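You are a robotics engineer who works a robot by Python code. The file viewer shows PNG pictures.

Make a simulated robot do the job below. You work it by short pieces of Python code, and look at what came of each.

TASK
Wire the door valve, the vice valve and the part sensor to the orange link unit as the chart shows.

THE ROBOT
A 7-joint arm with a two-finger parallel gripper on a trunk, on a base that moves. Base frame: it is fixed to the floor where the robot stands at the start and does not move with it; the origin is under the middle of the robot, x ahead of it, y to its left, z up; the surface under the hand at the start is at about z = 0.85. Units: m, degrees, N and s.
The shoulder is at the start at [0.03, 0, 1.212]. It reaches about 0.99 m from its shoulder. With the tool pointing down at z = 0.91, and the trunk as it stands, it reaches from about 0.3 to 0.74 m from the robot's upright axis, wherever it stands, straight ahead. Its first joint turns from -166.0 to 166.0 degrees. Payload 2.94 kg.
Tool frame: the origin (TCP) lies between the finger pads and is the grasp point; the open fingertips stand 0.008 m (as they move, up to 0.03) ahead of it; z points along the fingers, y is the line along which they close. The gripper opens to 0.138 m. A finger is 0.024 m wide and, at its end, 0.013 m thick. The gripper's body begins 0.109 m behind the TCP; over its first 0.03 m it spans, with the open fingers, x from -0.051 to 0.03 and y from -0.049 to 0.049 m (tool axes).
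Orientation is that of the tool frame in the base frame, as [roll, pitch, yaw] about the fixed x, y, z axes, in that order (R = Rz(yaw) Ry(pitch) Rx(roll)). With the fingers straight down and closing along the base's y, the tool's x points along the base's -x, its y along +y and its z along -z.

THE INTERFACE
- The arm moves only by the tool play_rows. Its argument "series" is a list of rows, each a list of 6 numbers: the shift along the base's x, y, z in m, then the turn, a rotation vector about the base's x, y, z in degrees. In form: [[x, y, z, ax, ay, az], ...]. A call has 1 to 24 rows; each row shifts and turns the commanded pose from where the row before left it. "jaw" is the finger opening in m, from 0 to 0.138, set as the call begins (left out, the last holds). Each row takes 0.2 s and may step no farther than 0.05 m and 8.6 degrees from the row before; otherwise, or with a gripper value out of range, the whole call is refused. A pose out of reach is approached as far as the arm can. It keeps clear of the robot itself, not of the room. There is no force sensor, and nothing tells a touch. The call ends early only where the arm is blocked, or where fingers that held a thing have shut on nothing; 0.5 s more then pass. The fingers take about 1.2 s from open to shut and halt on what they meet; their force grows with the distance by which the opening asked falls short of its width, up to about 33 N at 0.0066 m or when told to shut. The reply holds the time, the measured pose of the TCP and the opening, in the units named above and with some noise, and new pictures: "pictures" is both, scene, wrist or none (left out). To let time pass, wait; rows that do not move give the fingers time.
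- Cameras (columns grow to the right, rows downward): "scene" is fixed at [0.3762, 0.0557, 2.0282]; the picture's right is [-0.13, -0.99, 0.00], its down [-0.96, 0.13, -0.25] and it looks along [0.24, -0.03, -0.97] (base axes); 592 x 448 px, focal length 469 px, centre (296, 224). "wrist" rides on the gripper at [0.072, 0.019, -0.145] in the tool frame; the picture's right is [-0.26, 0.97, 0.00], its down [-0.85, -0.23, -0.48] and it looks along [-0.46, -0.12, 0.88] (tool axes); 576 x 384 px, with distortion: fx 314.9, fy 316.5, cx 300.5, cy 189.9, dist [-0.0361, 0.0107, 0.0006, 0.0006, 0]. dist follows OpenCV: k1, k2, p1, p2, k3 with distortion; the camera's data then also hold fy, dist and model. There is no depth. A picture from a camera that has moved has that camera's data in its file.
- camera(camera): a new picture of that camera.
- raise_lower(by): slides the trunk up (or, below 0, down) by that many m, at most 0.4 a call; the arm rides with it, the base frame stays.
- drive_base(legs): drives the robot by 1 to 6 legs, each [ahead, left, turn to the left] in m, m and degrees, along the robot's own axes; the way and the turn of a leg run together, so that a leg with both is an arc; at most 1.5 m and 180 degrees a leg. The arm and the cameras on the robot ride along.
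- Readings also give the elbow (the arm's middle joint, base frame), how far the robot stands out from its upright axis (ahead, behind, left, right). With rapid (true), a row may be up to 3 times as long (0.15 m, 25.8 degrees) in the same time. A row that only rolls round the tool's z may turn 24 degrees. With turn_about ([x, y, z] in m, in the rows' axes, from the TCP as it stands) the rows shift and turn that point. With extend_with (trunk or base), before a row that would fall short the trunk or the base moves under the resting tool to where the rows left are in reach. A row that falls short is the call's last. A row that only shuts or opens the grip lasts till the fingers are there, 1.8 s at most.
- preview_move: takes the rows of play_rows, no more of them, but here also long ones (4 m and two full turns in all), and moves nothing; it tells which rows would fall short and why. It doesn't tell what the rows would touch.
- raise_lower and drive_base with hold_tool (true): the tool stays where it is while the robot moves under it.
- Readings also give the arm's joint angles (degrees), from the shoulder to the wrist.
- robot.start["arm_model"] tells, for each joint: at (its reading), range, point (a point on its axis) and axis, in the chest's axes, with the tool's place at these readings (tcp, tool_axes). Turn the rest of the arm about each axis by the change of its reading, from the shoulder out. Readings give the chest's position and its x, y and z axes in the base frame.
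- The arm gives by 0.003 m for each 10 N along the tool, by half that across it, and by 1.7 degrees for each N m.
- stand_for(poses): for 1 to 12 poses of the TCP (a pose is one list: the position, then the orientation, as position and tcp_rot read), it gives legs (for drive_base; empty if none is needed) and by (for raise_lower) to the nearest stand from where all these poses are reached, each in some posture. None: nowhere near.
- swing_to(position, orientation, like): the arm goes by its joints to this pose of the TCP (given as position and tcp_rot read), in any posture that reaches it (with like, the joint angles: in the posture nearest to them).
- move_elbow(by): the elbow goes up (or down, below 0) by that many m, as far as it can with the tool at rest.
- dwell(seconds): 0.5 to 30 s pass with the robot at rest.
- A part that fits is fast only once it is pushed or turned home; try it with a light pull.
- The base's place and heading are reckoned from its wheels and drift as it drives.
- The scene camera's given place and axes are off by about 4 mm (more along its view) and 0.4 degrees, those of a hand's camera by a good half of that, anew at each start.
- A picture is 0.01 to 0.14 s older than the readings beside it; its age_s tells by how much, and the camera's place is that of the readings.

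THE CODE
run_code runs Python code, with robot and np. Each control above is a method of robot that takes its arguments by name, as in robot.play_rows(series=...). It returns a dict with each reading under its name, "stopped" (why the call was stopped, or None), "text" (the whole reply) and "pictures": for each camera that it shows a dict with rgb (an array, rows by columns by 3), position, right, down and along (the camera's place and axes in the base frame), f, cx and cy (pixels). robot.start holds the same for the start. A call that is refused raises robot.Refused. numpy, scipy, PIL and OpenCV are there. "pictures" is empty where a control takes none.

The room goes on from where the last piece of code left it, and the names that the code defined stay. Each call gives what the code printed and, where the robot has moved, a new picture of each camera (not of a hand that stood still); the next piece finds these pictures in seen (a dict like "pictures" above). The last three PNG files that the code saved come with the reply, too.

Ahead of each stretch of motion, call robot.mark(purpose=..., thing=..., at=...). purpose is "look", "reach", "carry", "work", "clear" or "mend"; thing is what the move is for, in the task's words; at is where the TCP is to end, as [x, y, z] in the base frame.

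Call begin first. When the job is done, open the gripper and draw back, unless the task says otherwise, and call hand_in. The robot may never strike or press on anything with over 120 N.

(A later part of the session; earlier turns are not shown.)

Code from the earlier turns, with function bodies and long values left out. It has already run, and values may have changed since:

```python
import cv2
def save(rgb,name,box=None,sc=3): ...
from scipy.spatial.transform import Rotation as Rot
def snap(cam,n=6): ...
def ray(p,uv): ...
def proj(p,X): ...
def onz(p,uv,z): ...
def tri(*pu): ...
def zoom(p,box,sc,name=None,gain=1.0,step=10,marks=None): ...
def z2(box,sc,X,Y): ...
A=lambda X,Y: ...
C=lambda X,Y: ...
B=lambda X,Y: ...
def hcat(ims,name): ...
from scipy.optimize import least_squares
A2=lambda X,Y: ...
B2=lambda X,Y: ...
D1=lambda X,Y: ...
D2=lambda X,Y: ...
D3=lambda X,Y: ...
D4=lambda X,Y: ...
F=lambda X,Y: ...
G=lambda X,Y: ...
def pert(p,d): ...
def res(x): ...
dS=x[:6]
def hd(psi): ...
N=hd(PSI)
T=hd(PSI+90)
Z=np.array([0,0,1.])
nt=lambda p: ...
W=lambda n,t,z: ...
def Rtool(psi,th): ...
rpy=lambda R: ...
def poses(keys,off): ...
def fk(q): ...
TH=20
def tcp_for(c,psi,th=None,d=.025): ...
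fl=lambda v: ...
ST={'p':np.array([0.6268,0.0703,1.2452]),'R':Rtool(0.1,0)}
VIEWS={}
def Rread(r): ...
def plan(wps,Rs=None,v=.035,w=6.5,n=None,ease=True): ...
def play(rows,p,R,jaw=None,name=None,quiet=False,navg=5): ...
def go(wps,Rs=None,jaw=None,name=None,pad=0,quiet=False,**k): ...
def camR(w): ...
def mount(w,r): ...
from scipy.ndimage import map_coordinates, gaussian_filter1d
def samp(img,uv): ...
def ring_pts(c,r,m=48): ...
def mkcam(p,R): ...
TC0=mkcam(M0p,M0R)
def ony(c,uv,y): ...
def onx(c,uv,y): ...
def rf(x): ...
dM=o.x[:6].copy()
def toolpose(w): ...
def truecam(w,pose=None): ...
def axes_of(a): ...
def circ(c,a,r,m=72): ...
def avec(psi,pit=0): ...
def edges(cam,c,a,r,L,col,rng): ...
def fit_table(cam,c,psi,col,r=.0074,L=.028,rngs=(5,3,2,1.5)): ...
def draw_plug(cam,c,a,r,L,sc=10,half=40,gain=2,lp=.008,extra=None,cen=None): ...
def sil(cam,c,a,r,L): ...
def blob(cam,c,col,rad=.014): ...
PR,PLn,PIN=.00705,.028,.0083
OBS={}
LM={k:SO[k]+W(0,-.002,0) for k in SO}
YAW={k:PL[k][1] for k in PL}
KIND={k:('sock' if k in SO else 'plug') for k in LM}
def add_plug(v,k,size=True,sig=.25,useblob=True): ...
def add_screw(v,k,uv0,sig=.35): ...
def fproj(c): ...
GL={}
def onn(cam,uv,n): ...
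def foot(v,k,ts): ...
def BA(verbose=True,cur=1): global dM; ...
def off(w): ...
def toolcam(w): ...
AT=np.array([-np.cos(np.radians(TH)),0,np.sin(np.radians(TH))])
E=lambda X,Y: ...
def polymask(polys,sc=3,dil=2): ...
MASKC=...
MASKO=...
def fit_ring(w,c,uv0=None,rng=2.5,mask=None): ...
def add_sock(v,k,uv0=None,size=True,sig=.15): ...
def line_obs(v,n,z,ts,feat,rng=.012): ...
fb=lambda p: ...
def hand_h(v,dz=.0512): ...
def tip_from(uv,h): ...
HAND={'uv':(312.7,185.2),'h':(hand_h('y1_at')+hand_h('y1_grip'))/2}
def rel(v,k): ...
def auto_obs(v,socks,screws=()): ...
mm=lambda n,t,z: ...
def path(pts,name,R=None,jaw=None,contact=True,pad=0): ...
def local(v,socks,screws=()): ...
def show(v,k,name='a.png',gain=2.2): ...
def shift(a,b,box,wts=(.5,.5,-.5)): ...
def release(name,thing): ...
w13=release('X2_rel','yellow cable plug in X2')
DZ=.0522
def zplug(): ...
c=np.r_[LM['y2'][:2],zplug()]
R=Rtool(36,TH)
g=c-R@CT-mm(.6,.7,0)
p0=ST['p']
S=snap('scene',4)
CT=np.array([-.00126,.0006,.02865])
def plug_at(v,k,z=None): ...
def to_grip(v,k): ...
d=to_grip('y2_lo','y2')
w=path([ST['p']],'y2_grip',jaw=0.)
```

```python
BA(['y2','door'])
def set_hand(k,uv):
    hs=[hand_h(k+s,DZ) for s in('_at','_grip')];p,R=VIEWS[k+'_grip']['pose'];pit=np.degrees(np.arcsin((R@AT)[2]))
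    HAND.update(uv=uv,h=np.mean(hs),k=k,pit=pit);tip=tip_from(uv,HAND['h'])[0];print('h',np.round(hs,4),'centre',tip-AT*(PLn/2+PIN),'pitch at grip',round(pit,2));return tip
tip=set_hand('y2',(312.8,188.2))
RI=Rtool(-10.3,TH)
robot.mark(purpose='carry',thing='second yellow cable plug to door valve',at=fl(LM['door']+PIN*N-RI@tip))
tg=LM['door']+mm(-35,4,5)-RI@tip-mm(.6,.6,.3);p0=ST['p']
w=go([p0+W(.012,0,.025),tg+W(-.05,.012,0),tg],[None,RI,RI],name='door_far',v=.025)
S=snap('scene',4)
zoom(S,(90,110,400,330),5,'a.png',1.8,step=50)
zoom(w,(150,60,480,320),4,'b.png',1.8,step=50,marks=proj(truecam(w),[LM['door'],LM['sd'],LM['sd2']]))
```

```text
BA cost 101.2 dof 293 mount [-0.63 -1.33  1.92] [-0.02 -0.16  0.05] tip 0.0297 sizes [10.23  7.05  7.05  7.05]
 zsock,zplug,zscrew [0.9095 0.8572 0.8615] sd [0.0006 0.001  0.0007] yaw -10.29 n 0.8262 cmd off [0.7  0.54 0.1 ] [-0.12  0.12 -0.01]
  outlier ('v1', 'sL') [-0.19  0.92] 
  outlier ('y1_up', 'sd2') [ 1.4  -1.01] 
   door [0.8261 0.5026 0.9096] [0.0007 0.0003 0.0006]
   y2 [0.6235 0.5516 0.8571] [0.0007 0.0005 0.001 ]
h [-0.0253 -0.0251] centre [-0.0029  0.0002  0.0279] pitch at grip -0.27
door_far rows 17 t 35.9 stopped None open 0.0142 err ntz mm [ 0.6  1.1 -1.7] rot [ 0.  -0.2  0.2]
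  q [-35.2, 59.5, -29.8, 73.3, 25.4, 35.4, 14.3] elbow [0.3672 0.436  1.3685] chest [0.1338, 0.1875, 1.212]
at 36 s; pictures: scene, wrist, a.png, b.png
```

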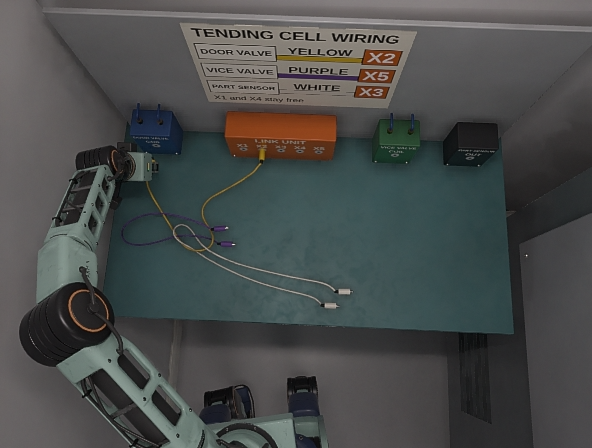

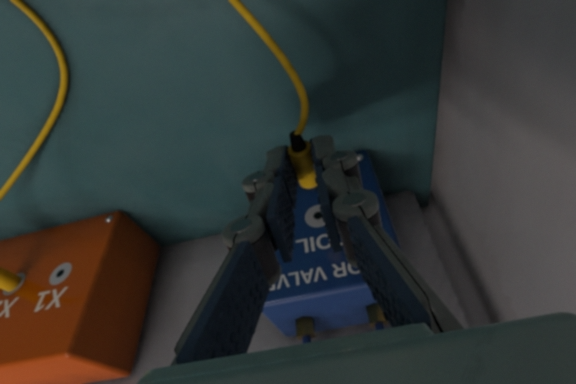

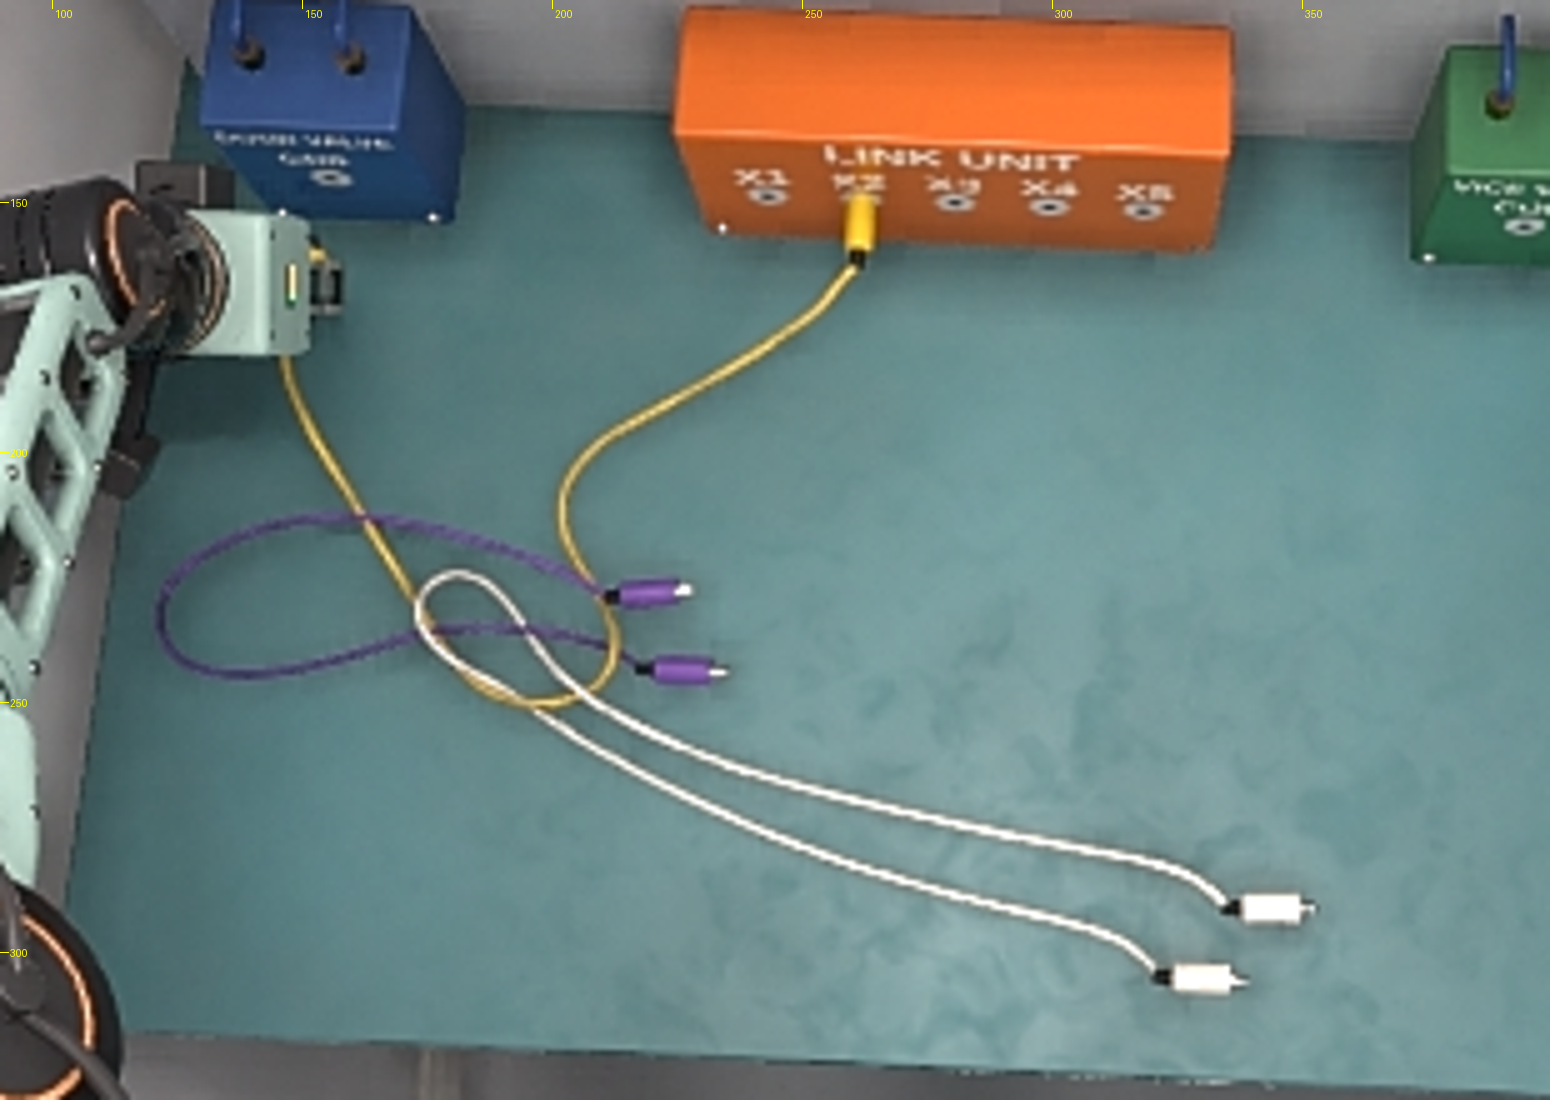

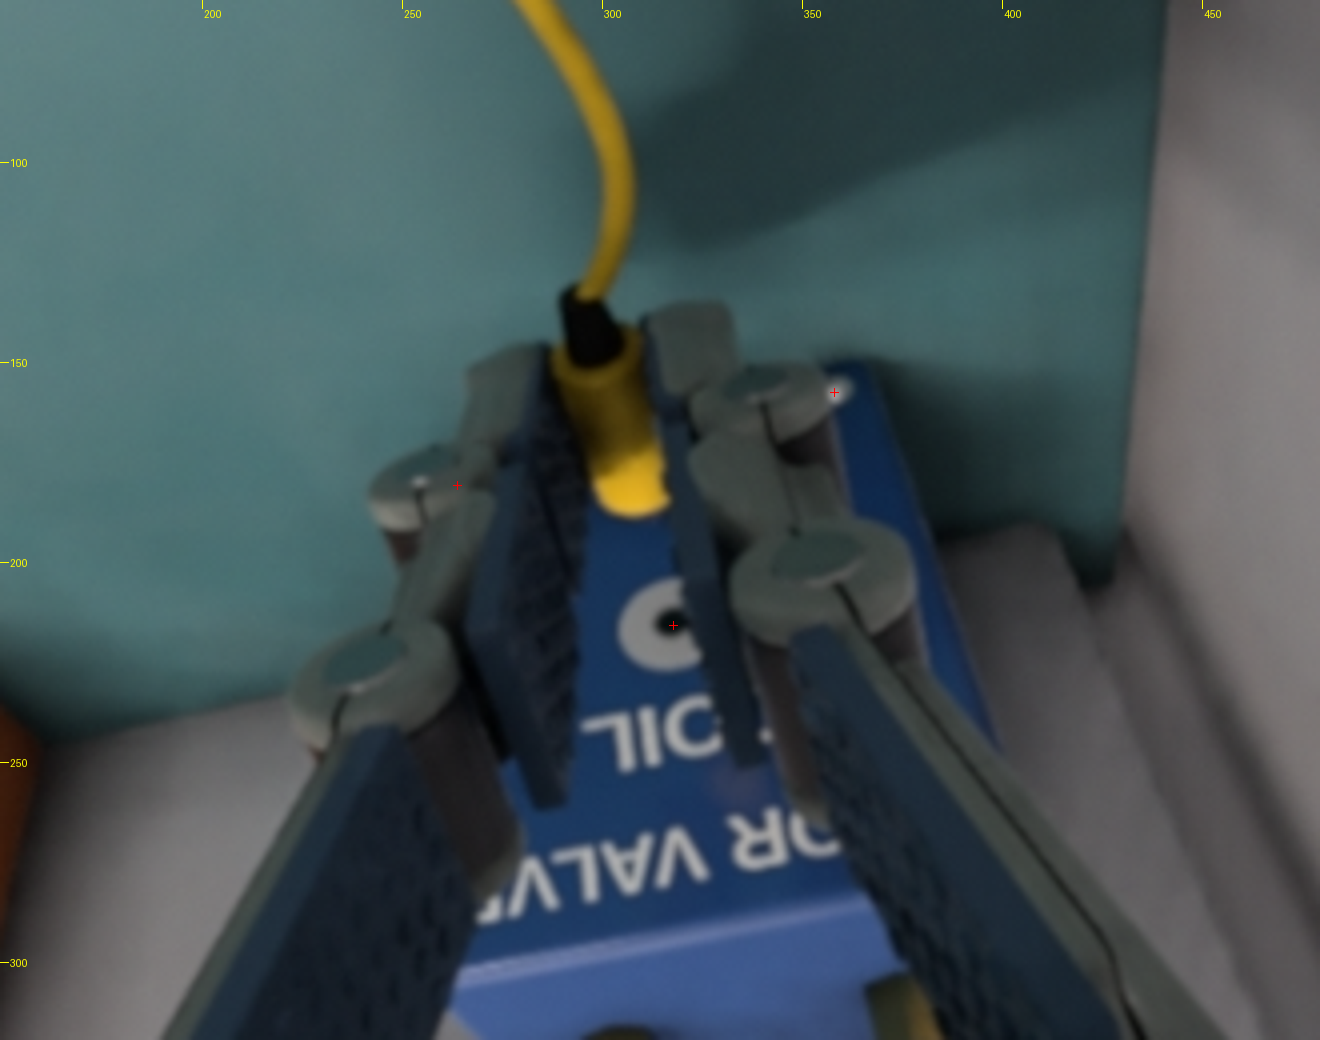

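```python
from scipy.ndimage import gaussian_filter
OBS.pop(('y1_up','sd2'),None)
auto_obs('door_far',['door','X1'],['sL']);OBS['door_far','door']=(OBS['door_far','door'][0],.15,None,None)
BA(['door']);tip=set_hand('y2',HAND['uv']);e,d=rel('door_far','door')
def patch_obs(v,ref,X0,box):
    cr=truecam(VIEWS[ref]);cc=truecam(VIEWS[v])
    tt,zz=np.meshgrid(np.arange(box[0],box[1],.0006),np.arange(box[2],box[3],.0006));P=X0+np.outer(tt.ravel(),T)+np.outer(zz.ravel(),Z)
    def ft(c):
        m=np.log(c['rgb']@[.5,.4,.1]+8);return gaussian_filter(m,.5)-gaussian_filter(m,2)
    A,Bm=ft(cr),ft(cc);Ur=proj(cr,P);Uc=proj(cc,P)
    mk=lambda vv:cv2.dilate((MASKC if VIEWS[vv]['r']['opening']<.018 else MASKO).astype(np.uint8),np.ones((7,7),np.uint8))>0
    fr=lambda U,m:~m[np.clip(U[:,1].round().astype(int),0,383),np.clip(U[:,0].round().astype(int),0,575)]
    ok=fr(Ur,mk(ref))&fr(Uc,mk(v));a=map_coordinates(A,Ur[ok].T[::-1],order=3);a=(a-a.mean())/a.std();Uc=Uc[ok]
    def f(s):
        b=map_coordinates(Bm,(Uc+s).T[::-1],order=1);return (b-b.mean())/b.std()-a
    s0=min(((np.sum(f(np.array([i,j]))**2),i,j) for i in range(-7,8) for j in range(-9,10)))[1:]
    o=least_squares(f,np.array(s0,float)+.01,loss='soft_l1',f_scale=.5);Xc=P[ok].mean(0)
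    return Xc,proj(cc,Xc)[0]+o.x,1-np.mean(o.fun**2)/2,ok.sum()
def local(v,socks,screws=(),ref=None,k=None,boxes=((-.02,.02,.004,.032),(-.04,0,.034,.056),(0,.04,.034,.056))):
    import io,contextlib
    w=VIEWS[v];pc,Rc=toolpose(w);er=Rot.from_matrix(Rread(w['r'])@Rc.T).as_rotvec();c=pert(TC0,dM);cb=GL['cb']
    for it in range(2 if ref else 1):
        with contextlib.redirect_stdout(io.StringIO()):auto_obs(v,socks,screws)
        ks=list(socks)+list(screws);ob=[OBS.pop((v,q)) for q in ks];w['obs']=dict(zip(ks,ob));X=[LM[q] for q in ks];info=[]
        if ref:
            for b in boxes:
                Xc,uv,cor,n=patch_obs(v,ref,LM[k],b);info.append((uv.round(2).tolist(),round(float(cor),2),int(n)))
                if cor>.7:X.append(Xc);ob.append((uv,.15,None,None))
        X=np.array(X)
        def f(x):
            p=pc+x[:3];R=Rot.from_rotvec(x[3:]).as_matrix()@Rc;cc=(X-p-R@c['position'])@(R@camR(c))
            return np.r_[((fproj(cc)-[o[0] for o in ob])/np.array([o[1] for o in ob])[:,None]).ravel(),[(GL['sz'][0]/np.linalg.norm(q)/o[2]-1)/o[3] for q,o in zip(cc,ob) if o[2]],(x[:3]-R@cb[:3])/.0006,(x[3:]-R@cb[3:])/np.radians(.1),(p-w['r']['position'])/.0006,(x[3:]-er)/np.radians(.1)]
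        o=least_squares(f,np.zeros(6),x_scale=.001,loss='soft_l1',f_scale=2);x=o.x;w['pose']=(pc+x[:3],Rot.from_rotvec(x[3:]).as_matrix()@Rc)
    a,b=off(w);print('  cost',round(o.cost,1),'off mm',(nt(a)*1e3).round(2),'deg',nt(b).round(2),info)
print([nt(a) for a in off(VIEWS['door_far'])],shift(VIEWS['y2_grip'],VIEWS['door_far'],(288,142,308,154)))
```

```text
door_far door [317.58 215.16] 1.0037 0.092 (34, 37, np.float64(0.941)) pred [317.84 215.79]
  door_far X1 [ 59.91 272.95] 1.0005 0.119 (64, 64, np.float64(0.931)) pred [ 60.19 273.69]
BA cost 106.4 dof 310 mount [-0.71 -1.33  2.28] [-0.01 -0.17  0.03] tip 0.0297 sizes [10.22  7.05  7.05  7.05]
 zsock,zplug,zscrew [0.9092 0.8569 0.8613] sd [0.0005 0.0009 0.0006] yaw -10.25 n 0.8265 cmd off [ 0.68  0.58 -0.05] [-0.12  0.1   0.  ]
  outlier ('v1', 'sL') [-0.18  0.94] 
   door [0.8261 0.5029 0.9093] [0.0005 0.0002 0.0005]
h [-0.0254 -0.0253] centre [-0.003   0.0002  0.0281] pitch at grip -0.28
door_far tip-socket ntz mm [-34.73   3.56   4.06] yaw -10.21 pitch 0.13 ray [ 0.7421 -0.0845 -0.665 ]
[array([ 0.0007,  0.0004, -0.0008]), array([-0.0767, -0.1332,  0.0869])] [ 0.3167 -0.4731]
at 36 s; pictures: none, as the robot has not moved
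```

```python
w=go([ST['p']-e+mm(-4.3,.2,1.3)],name='door_pre',v=.015,quiet=True)
local('door_pre',['X1'],['sL'],ref='door_far',k='door');e,d=rel('door_pre','door')
hcat([show('door_pre','door',None),zoom(w,(200,110,400,310),4,None,1.8,step=50)],'a.png')
```

```text
door_pre rows 4 t 36.9 stopped None open 0.0142 err ntz mm [-0.3  0.5  0.3] rot [ 0.  -0.2  0.2]
  cost 4.3 off mm [0.14 0.68 0.73] deg [-0.02 -0.17  0.16] [([307.86, 215.04], 0.97, 682), ([308.82, 252.64], 0.99, 953), ([327.62, 253.95], 0.88, 220)]
door_pre tip-socket ntz mm [-4.85  0.52  2.82] yaw -10.14 pitch 0.17 ray [ 0.7426 -0.0829 -0.6646]
at 37 s; pictures: scene, wrist, a.png
```

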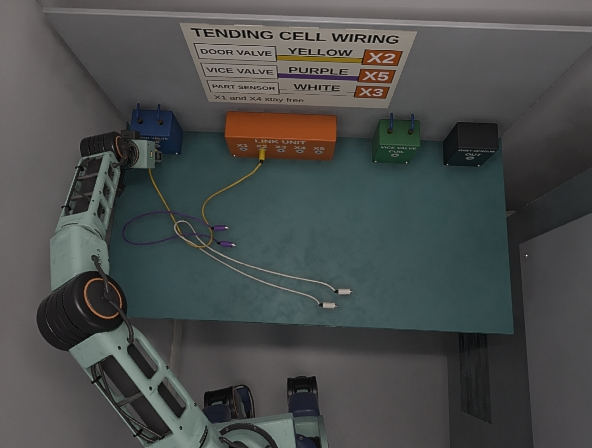

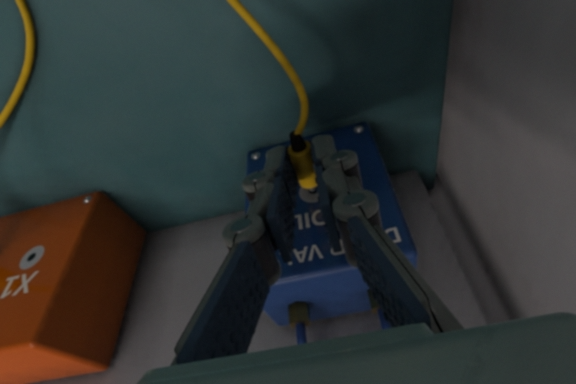

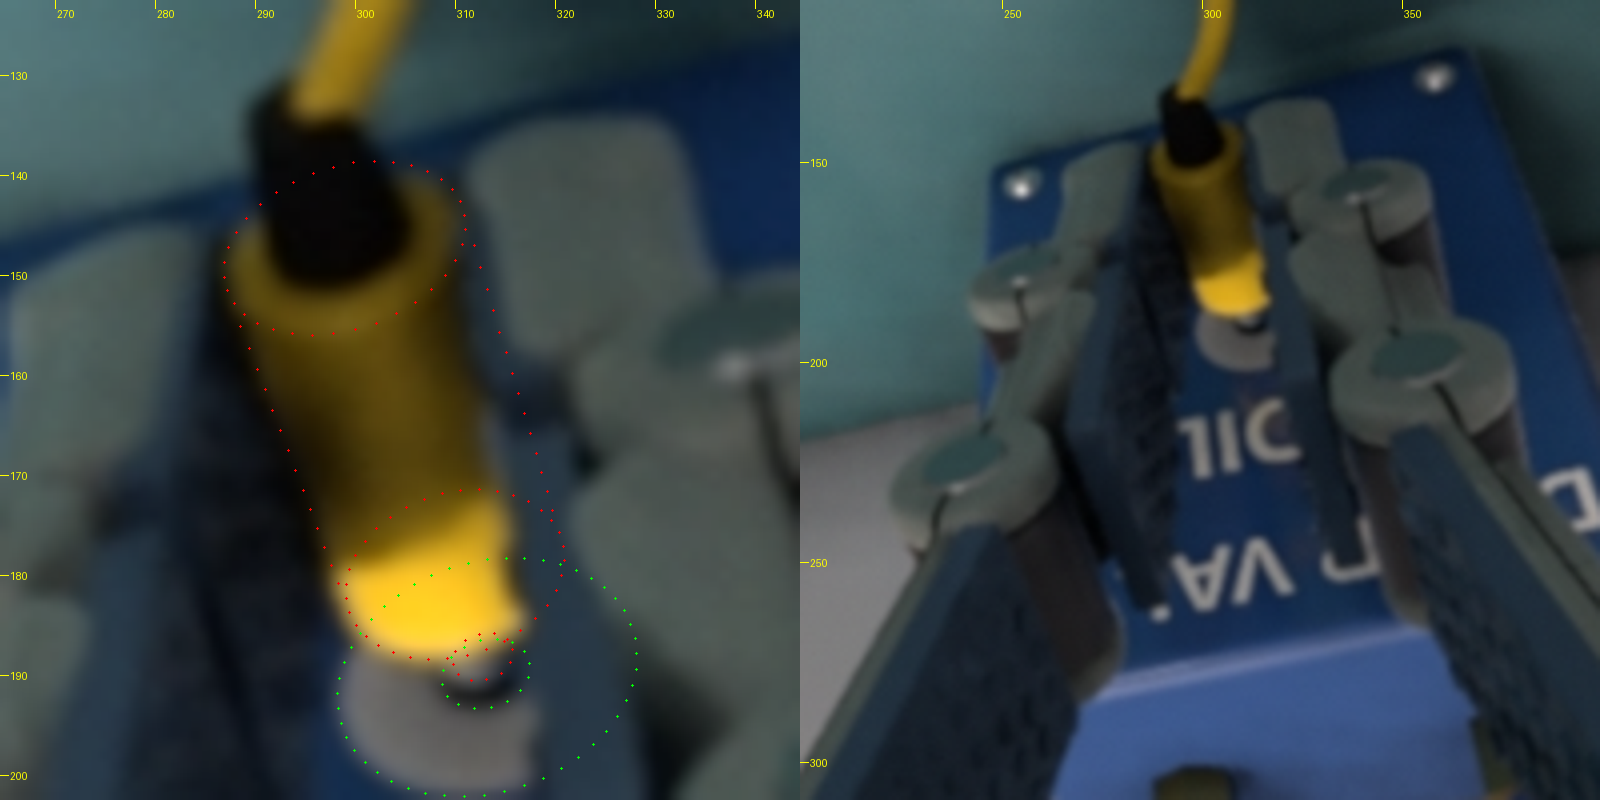

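```python
base=ST['p']-e
robot.mark(purpose='work',thing='second yellow cable plug into door valve',at=fl(base+PIN*N))
w=path([base+mm(-3.2,.1,.9),base+mm(-1.5,0,0),base+mm(0,0,-.1),base+mm(2,0,-.1),base+mm(4,0,0),base+mm(6.5,0,0)],'door_in1')
local('door_in1',['X1'],['sL','sd'],ref='door_far',k='door');rel('door_in1','door');show('door_in1','door')
print(shift(VIEWS['door_pre'],w,(288,142,308,154)),shift(VIEWS['door_pre'],w,(298,182,311,192)))
```

```text
door_in1 rows 6 t 38.5 stopped None open 0.0142 err ntz mm [-3.5  0.4 -0.5] rot [-0.   0.2  0.2]
  cost 6.6 off mm [-3.2   1.09  0.6 ] deg [-0.02  0.23  0.18] [([307.51, 211.48], 0.94, 591), ([308.46, 249.85], 0.98, 813), ([325.11, 250.38], 0.84, 223)]
door_in1 tip-socket ntz mm [ 2.99  0.42 -0.37] yaw -10.12 pitch -0.23 ray [ 0.738  -0.0827 -0.6697]
[-0.0478 -0.3744] [-0.1936  0.4167]
at 39 s; pictures: scene, wrist, a.png
```

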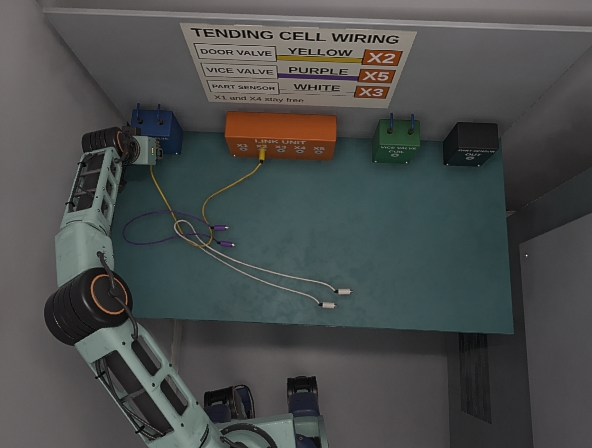

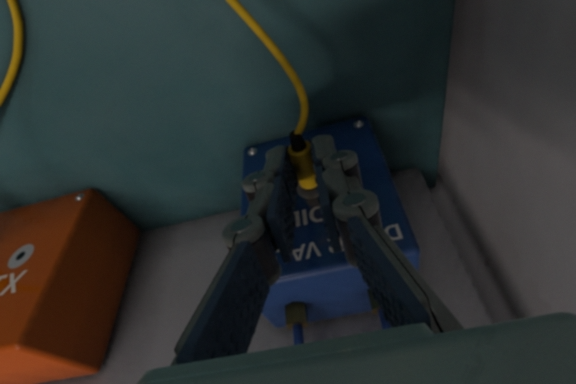

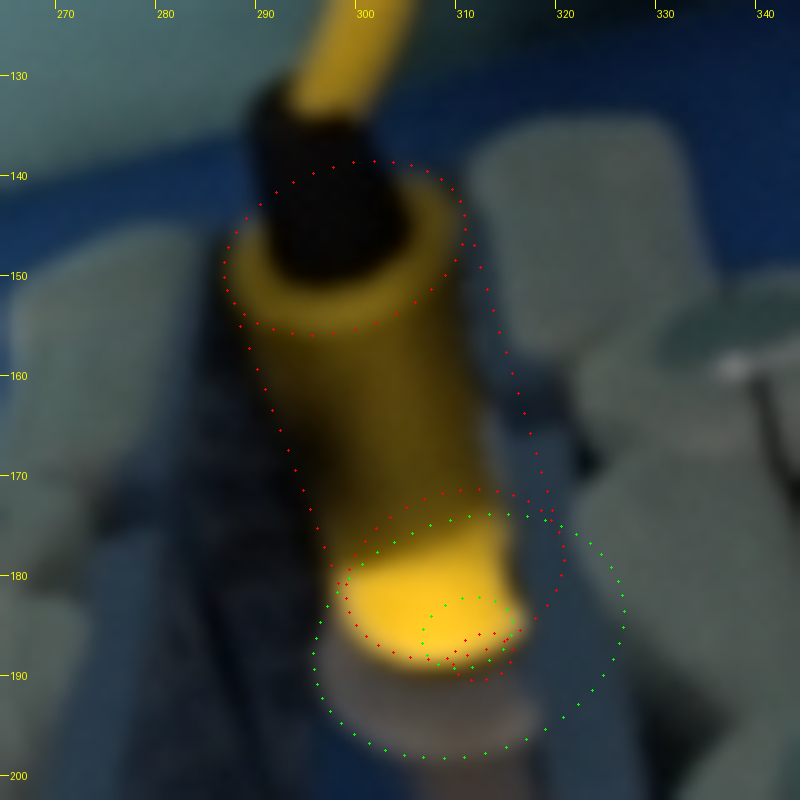

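```python
p1=ST['p']+mm(0,-.3,.7)
w=path([p1+mm(x,0,0) for x in(1.5,3.5,5.5,7.2,8.6)],'door_in2')
local('door_in2',['X1'],['sL','sd'],ref='door_far',k='door');rel('door_in2','door');show('door_in2','door')
print(shift(VIEWS['door_pre'],w,(288,142,308,154)))
```

```text
door_in2 rows 5 t 39.7 stopped None open 0.0142 err ntz mm [-7.1  1.2 -0.5] rot [-0.   0.8  0.2]
  cost 7.7 off mm [-6.23  1.34  0.12] deg [-0.02  0.73  0.22] [([307.1, 207.05], 0.94, 462), ([308.32, 243.31], 0.98, 676), ([321.28, 243.73], 0.85, 178)]
door_in2 tip-socket ntz mm [ 8.33  0.4  -0.45] yaw -10.08 pitch -0.73 ray [ 0.7322 -0.0822 -0.6761]
[-0.0406 -0.3803]
at 40 s; pictures: scene, wrist, a.png
```

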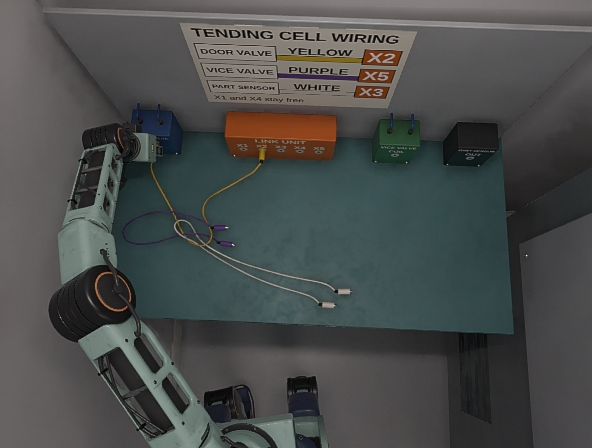

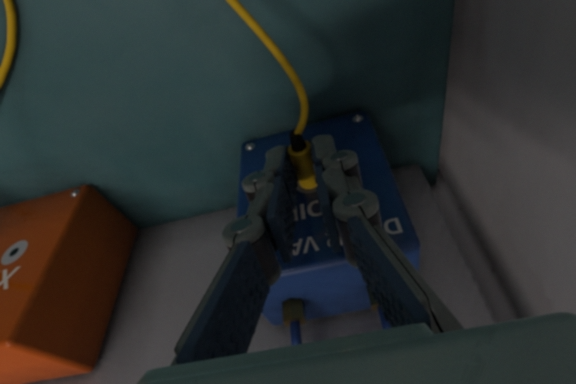

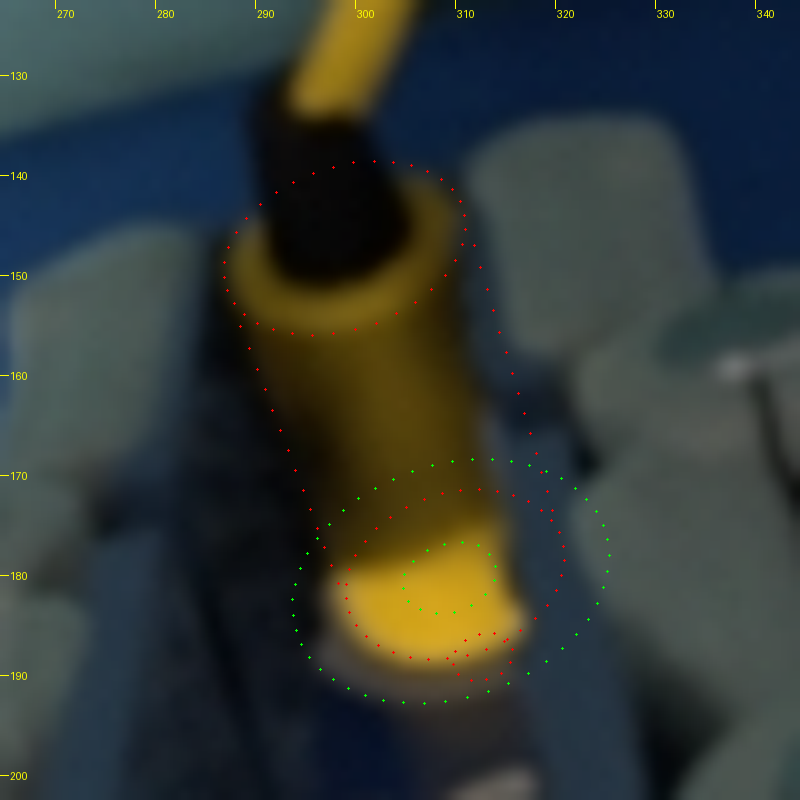

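```python
p1=ST['p']
w=path([p1+mm(-3.5,.2,0),p1+mm(-7,.4,0),p1+mm(-8.6,.4,0)],'door_pull')
local('door_pull',['X1'],['sL','sd'],ref='door_far',k='door');rel('door_pull','door');show('door_pull','door')
print(shift(VIEWS['door_pre'],w,(288,142,308,154)))
S=snap('scene',8);S=pert(S,dS)
zoom(S,(110,190,260,280),10,'b.png',1.8)
```

```text
door_pull rows 3 t 40.6 stopped None open 0.0142 err ntz mm [ 1.1  0.8 -0.9] rot [ 0.19 -0.3   0.27]
  cost 4.6 off mm [ 1.7   0.89 -0.07] deg [ 0.11 -0.27  0.26] [([307.19, 207.3], 0.93, 470), ([308.51, 244.02], 0.98, 697), ([321.95, 244.48], 0.87, 178)]
door_pull tip-socket ntz mm [ 8.1   0.43 -0.04] yaw -10.04 pitch 0.27 ray [ 0.7439 -0.0802 -0.6635]
[-0.0523 -0.2312]
at 41 s; pictures: scene, wrist, a.png, b.png
```

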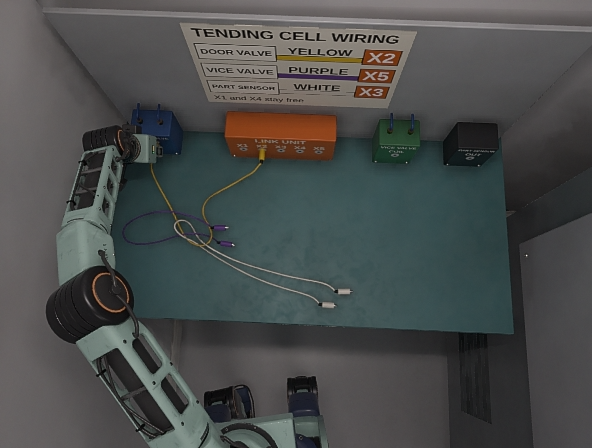

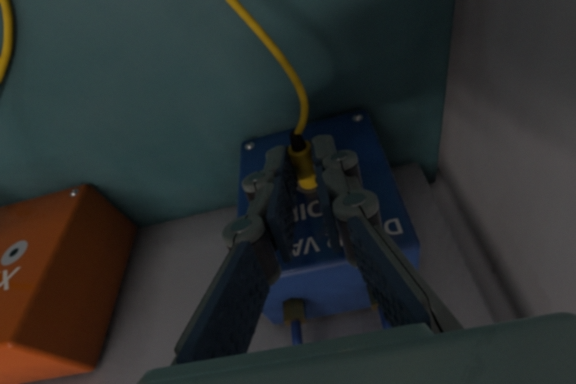

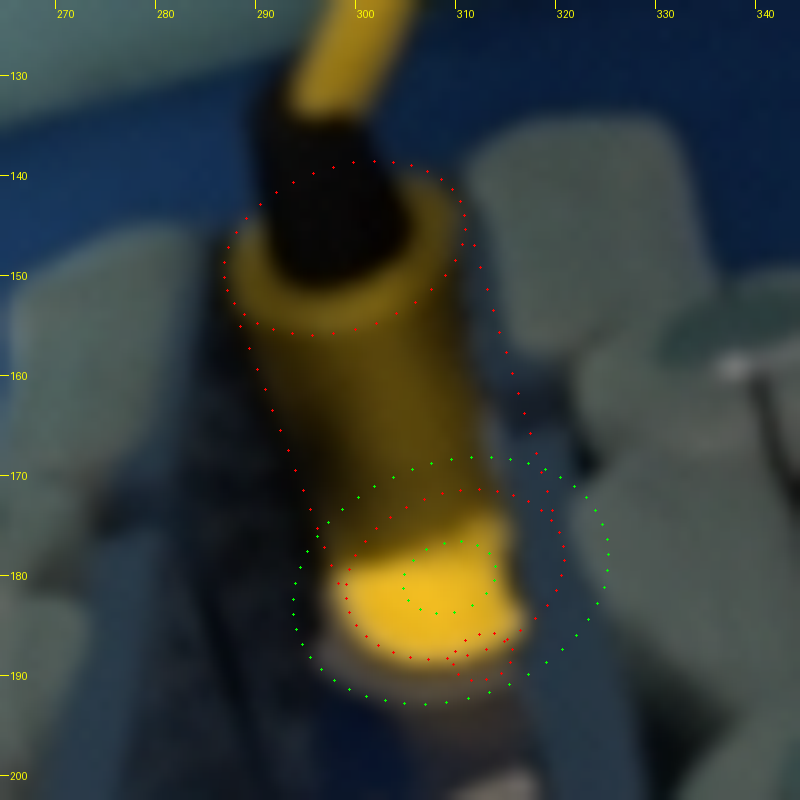

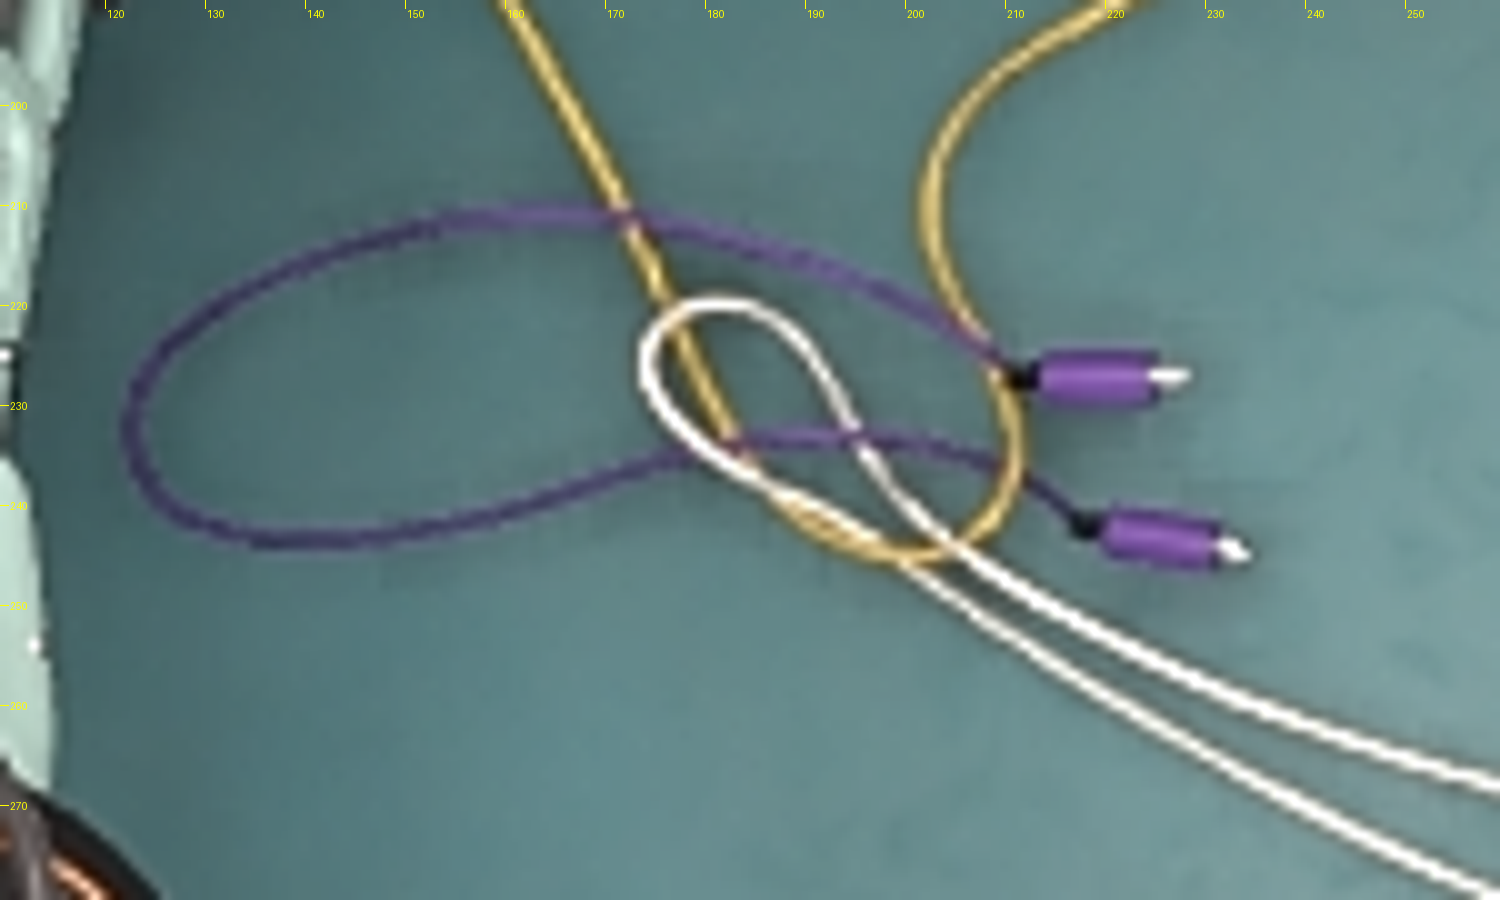

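```python
E=lambda X,Y:z2((110,190),10,X,Y)
SOFF=np.array([.0006,-.0027,0])
def scene_plug(S,a,b):
    a=onz(S,a,.8582)+SOFF;b=onz(S,b,.8582)+SOFF;c=(a+b)/2;c[2]=zplug();y=np.degrees(np.arctan2(*(b-a)[[1,0]]));print(nt(c),y);return c,y
for k,a,b in[('pA',E(1040,378),E(1157,376)),('pB',E(1105,531),E(1222,547))]:
    LM[k],YAW[k]=scene_plug(S,a,b);KIND[k]='plug'
w=release('door_rel','yellow cable plug in door valve')
zoom(w,(230,90,400,230),6,'a.png',1.8,step=50)
R=Rtool(YAW['pA'],TH);g=LM['pA']-R@CT-mm(.6,.6,0);p0=ST['p']
wp=[p0+W(-.04,-.015,.012),g+W(.015,.025,.075),g+.03*Z]
rows,_,_=plan(wp,[None,None,R],w=7.5);print(len(rows),robot.preview_move(series=rows.tolist())['text'])
robot.mark(purpose='reach',thing='purple cable plug',at=fl(g))
w=go(wp,[None,None,R],name='pA_lo',w=7.5)
zoom(w,(0,0,576,384),3,'b.png',1.8,step=50,marks=proj(truecam(w),[LM[k] for k in['pA','pB','X1','X3','X4','X5','vice','sens']]))
```

```text
[0.6288 0.331  0.857 ] -96.80346451585116
[0.5873 0.311  0.857 ] -105.70521704398598
door_rel rows 6 t 42.5 stopped None open 0.0263 err ntz mm [ 2.5 -0.1  1.3] rot [-0.   0.1  0.3]
19 every row is in reach
pA_lo rows 19 t 46.7 stopped None open 0.0263 err ntz mm [ 0.5 -1.3 -0.5] rot [-0.02  0.28 -0.2 ]
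  q [-48.4, 65.0, -53.8, 91.6, 36.8, 52.9, 84.9] elbow [0.325  0.4859 1.3452] chest [0.1317, 0.1869, 1.2118]
at 47 s; pictures: scene, wrist, a.png, b.png
```

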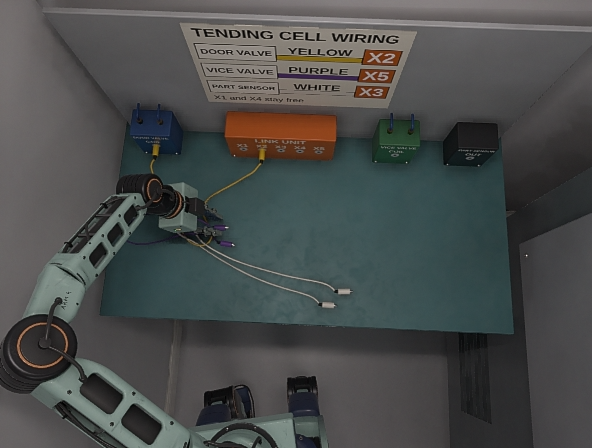

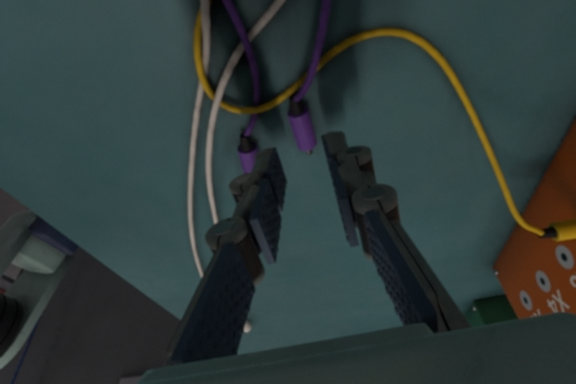

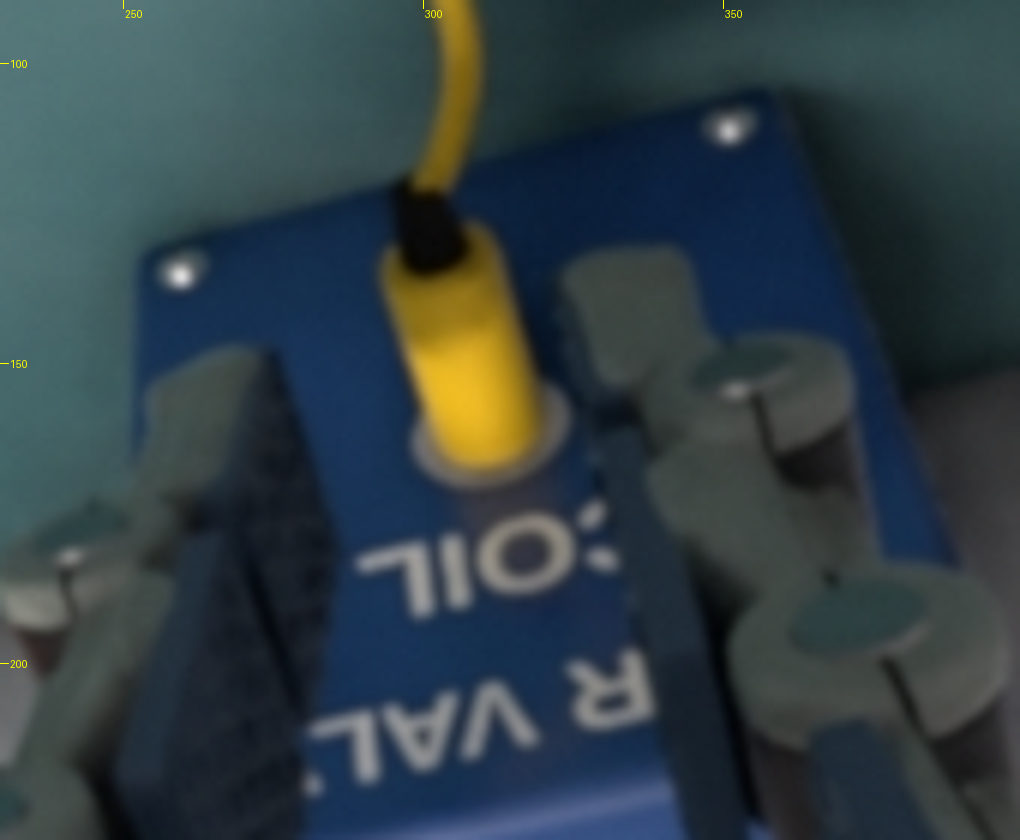

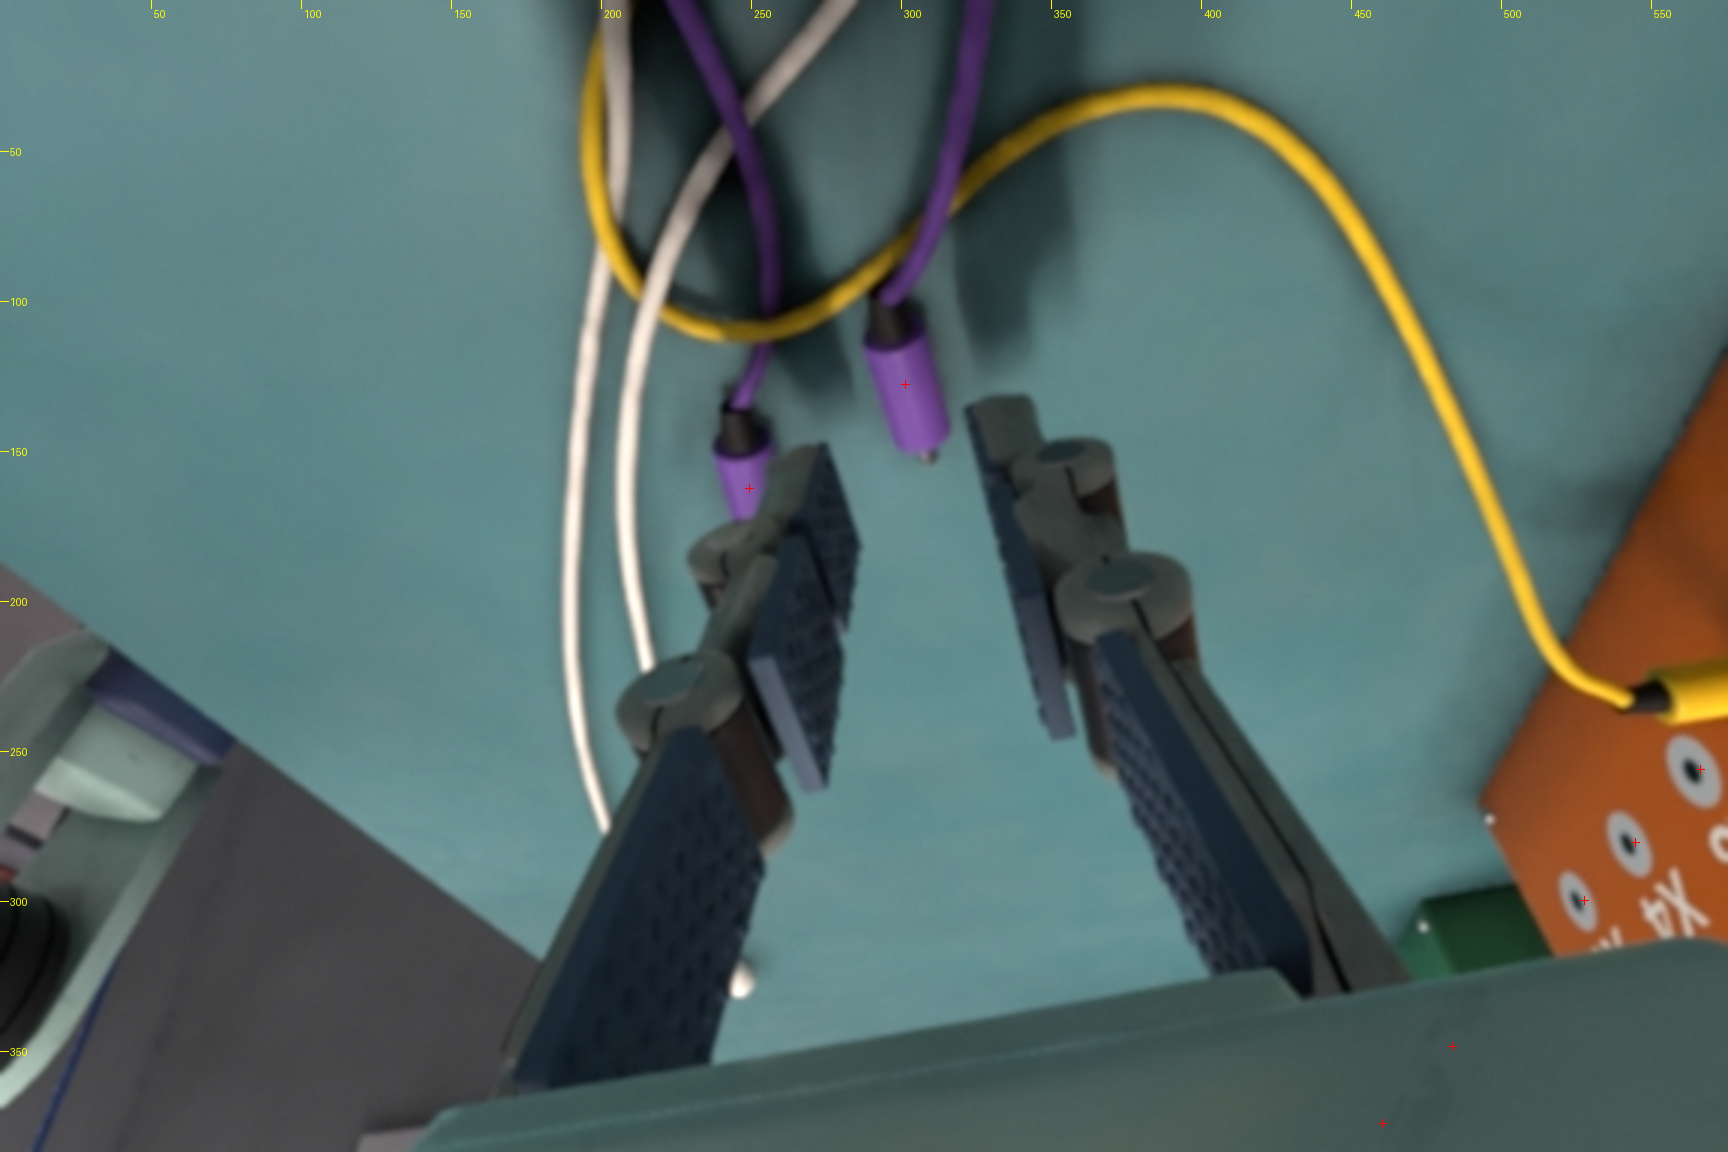

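```python
auto_obs('pA_lo',['X3','X4','X5'],['sR']);f=add_plug('pA_lo','pA',size=False,sig=.4,useblob=False)
for k in['X3','X4','X5']:OBS['pA_lo',k]=(OBS['pA_lo',k][0],.3,None,None)
BA(['pA','X5','vice'])
cam=truecam(w);f=fit_table(cam,np.r_[LM['pA'][:2],zplug()],YAW['pA'],'p',PR,PLn,rngs=(3,2,1.5));print(f)
def footprint(c,psi,op=.027):
    R=Rtool(psi,TH);g=c-R@CT;P=[]
    for s in(1,-1):
        for y in np.linspace(op/2,op/2+.013,8):P+=[(.012,s*y,.03),(-.012,s*y,.03),(.012,s*y,.02)]
        for x in np.linspace(-.012,.012,12):P+=[(x,s*op/2,.03),(x,s*(op/2+.013),.03)]
    return g+np.array(P)@R.T
draw_plug(cam,f[0],avec(f[1]),PR,PLn,sc=10,half=60,gain=2,lp=PIN,extra=footprint(f[0],f[1])).save('a.png')
d=to_grip('pA_lo','pA')
```

```text
pA_lo X3 [563.75 256.66] 0.9926 0.116 (64, 64, np.float64(0.931)) pred [566.45 255.84]
  pA_lo X4 [542.28 280.89] 1.0032 0.109 (64, 64, np.float64(0.911)) pred [544.71 280.25]
  pA_lo X5 [525.19 299.88] 1.0022 0.106 (64, 64, np.float64(0.964)) pred [527.5  299.52]
  pA_lo pA [0.6781 0.2125 0.857 ] [-98.0237   0.0066   0.028    0.0841]
BA cost 122.5 dof 330 mount [-0.79 -1.27  2.2 ] [ 0.02 -0.14  0.03] tip 0.0297 sizes [10.22  7.05  7.05  7.05]
 zsock,zplug,zscrew [0.9093 0.857  0.8615] sd [0.0004 0.0009 0.0005] yaw -10.24 n 0.8264 cmd off [ 0.53  0.41 -0.1 ] [-0.1   0.1  -0.01]
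  outlier ('v1', 'sL') [-0.18  0.94] 
   X5 [0.8263 0.087  0.9093] [0.0004 0.0003 0.0005]
   pA [0.6297 0.3313 0.857 ] [0.0004 0.0008 0.0009]
   vice [ 0.8265 -0.1069  0.9094] [0.0005 0.0005 0.0005]
(array([0.6789, 0.2134, 0.8571]), np.float64(-97.92241855365313), np.float64(0.006678673170514632), np.float64(0.02800093571484416), 0.09702629607901386)
to grip mm [  1.5   1.7 -29.4] [array([ 0.0002, -0.0007, -0.0005]), array([ 0.0218,  0.1923, -0.1603])]
at 47 s; pictures: a.png
```

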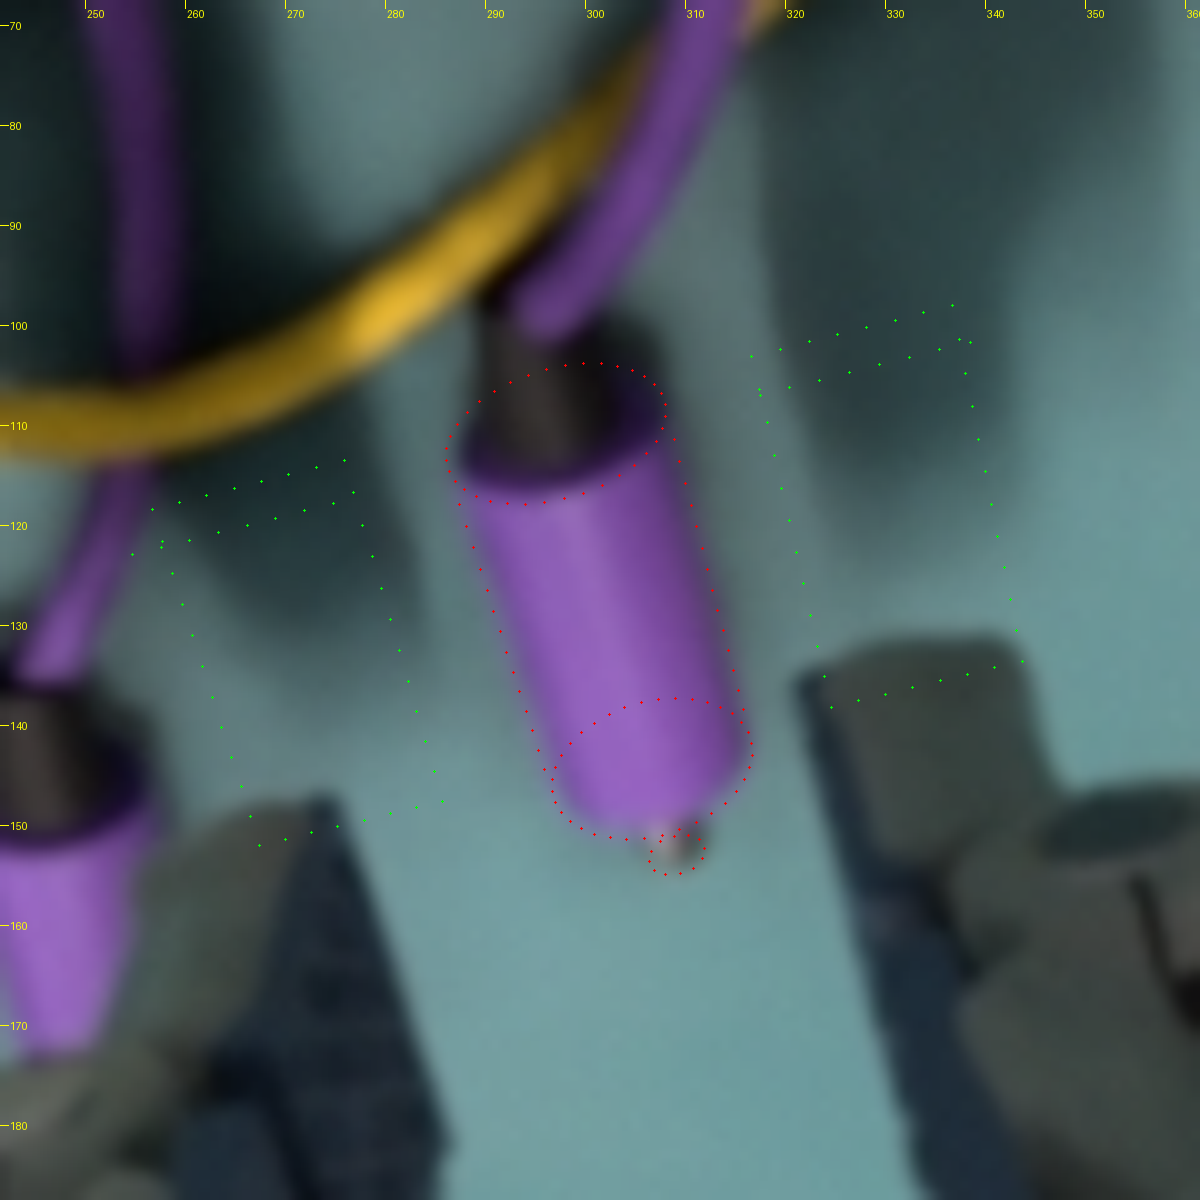

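```python
R=Rtool(-97.75,TH)
go([ST['p']+d+(ST['R']-R)@CT-.0005*hd(-98)],R,jaw=.0225,name='pA_at',v=.012,quiet=True)
w=path([ST['p']],'pA_grip',jaw=0.)
hcat([draw_plug(toolcam(VIEWS[v]),CT,AT,PR,PLn,gain=2.5,lp=PIN) for v in['pA_at','pA_grip']],'a.png')
zoom(w,(0,0,576,384),2.5,'b.png',1.8,step=50,marks=proj(truecam(w),[LM[k] for k in['X3','X4','X5','sR']]))
```

```text
pA_at rows 4 t 47.8 stopped None open 0.0223 err ntz mm [-0.1  0.  -0.2] rot [-0.11  0.28  0.15]
pA_grip rows 1 t 48.6 stopped None open 0.014 err ntz mm [ 0.1 -0.9  1.4] rot [-0.11  0.18  0.18]
at 49 s; pictures: scene, wrist, a.png, b.png
```

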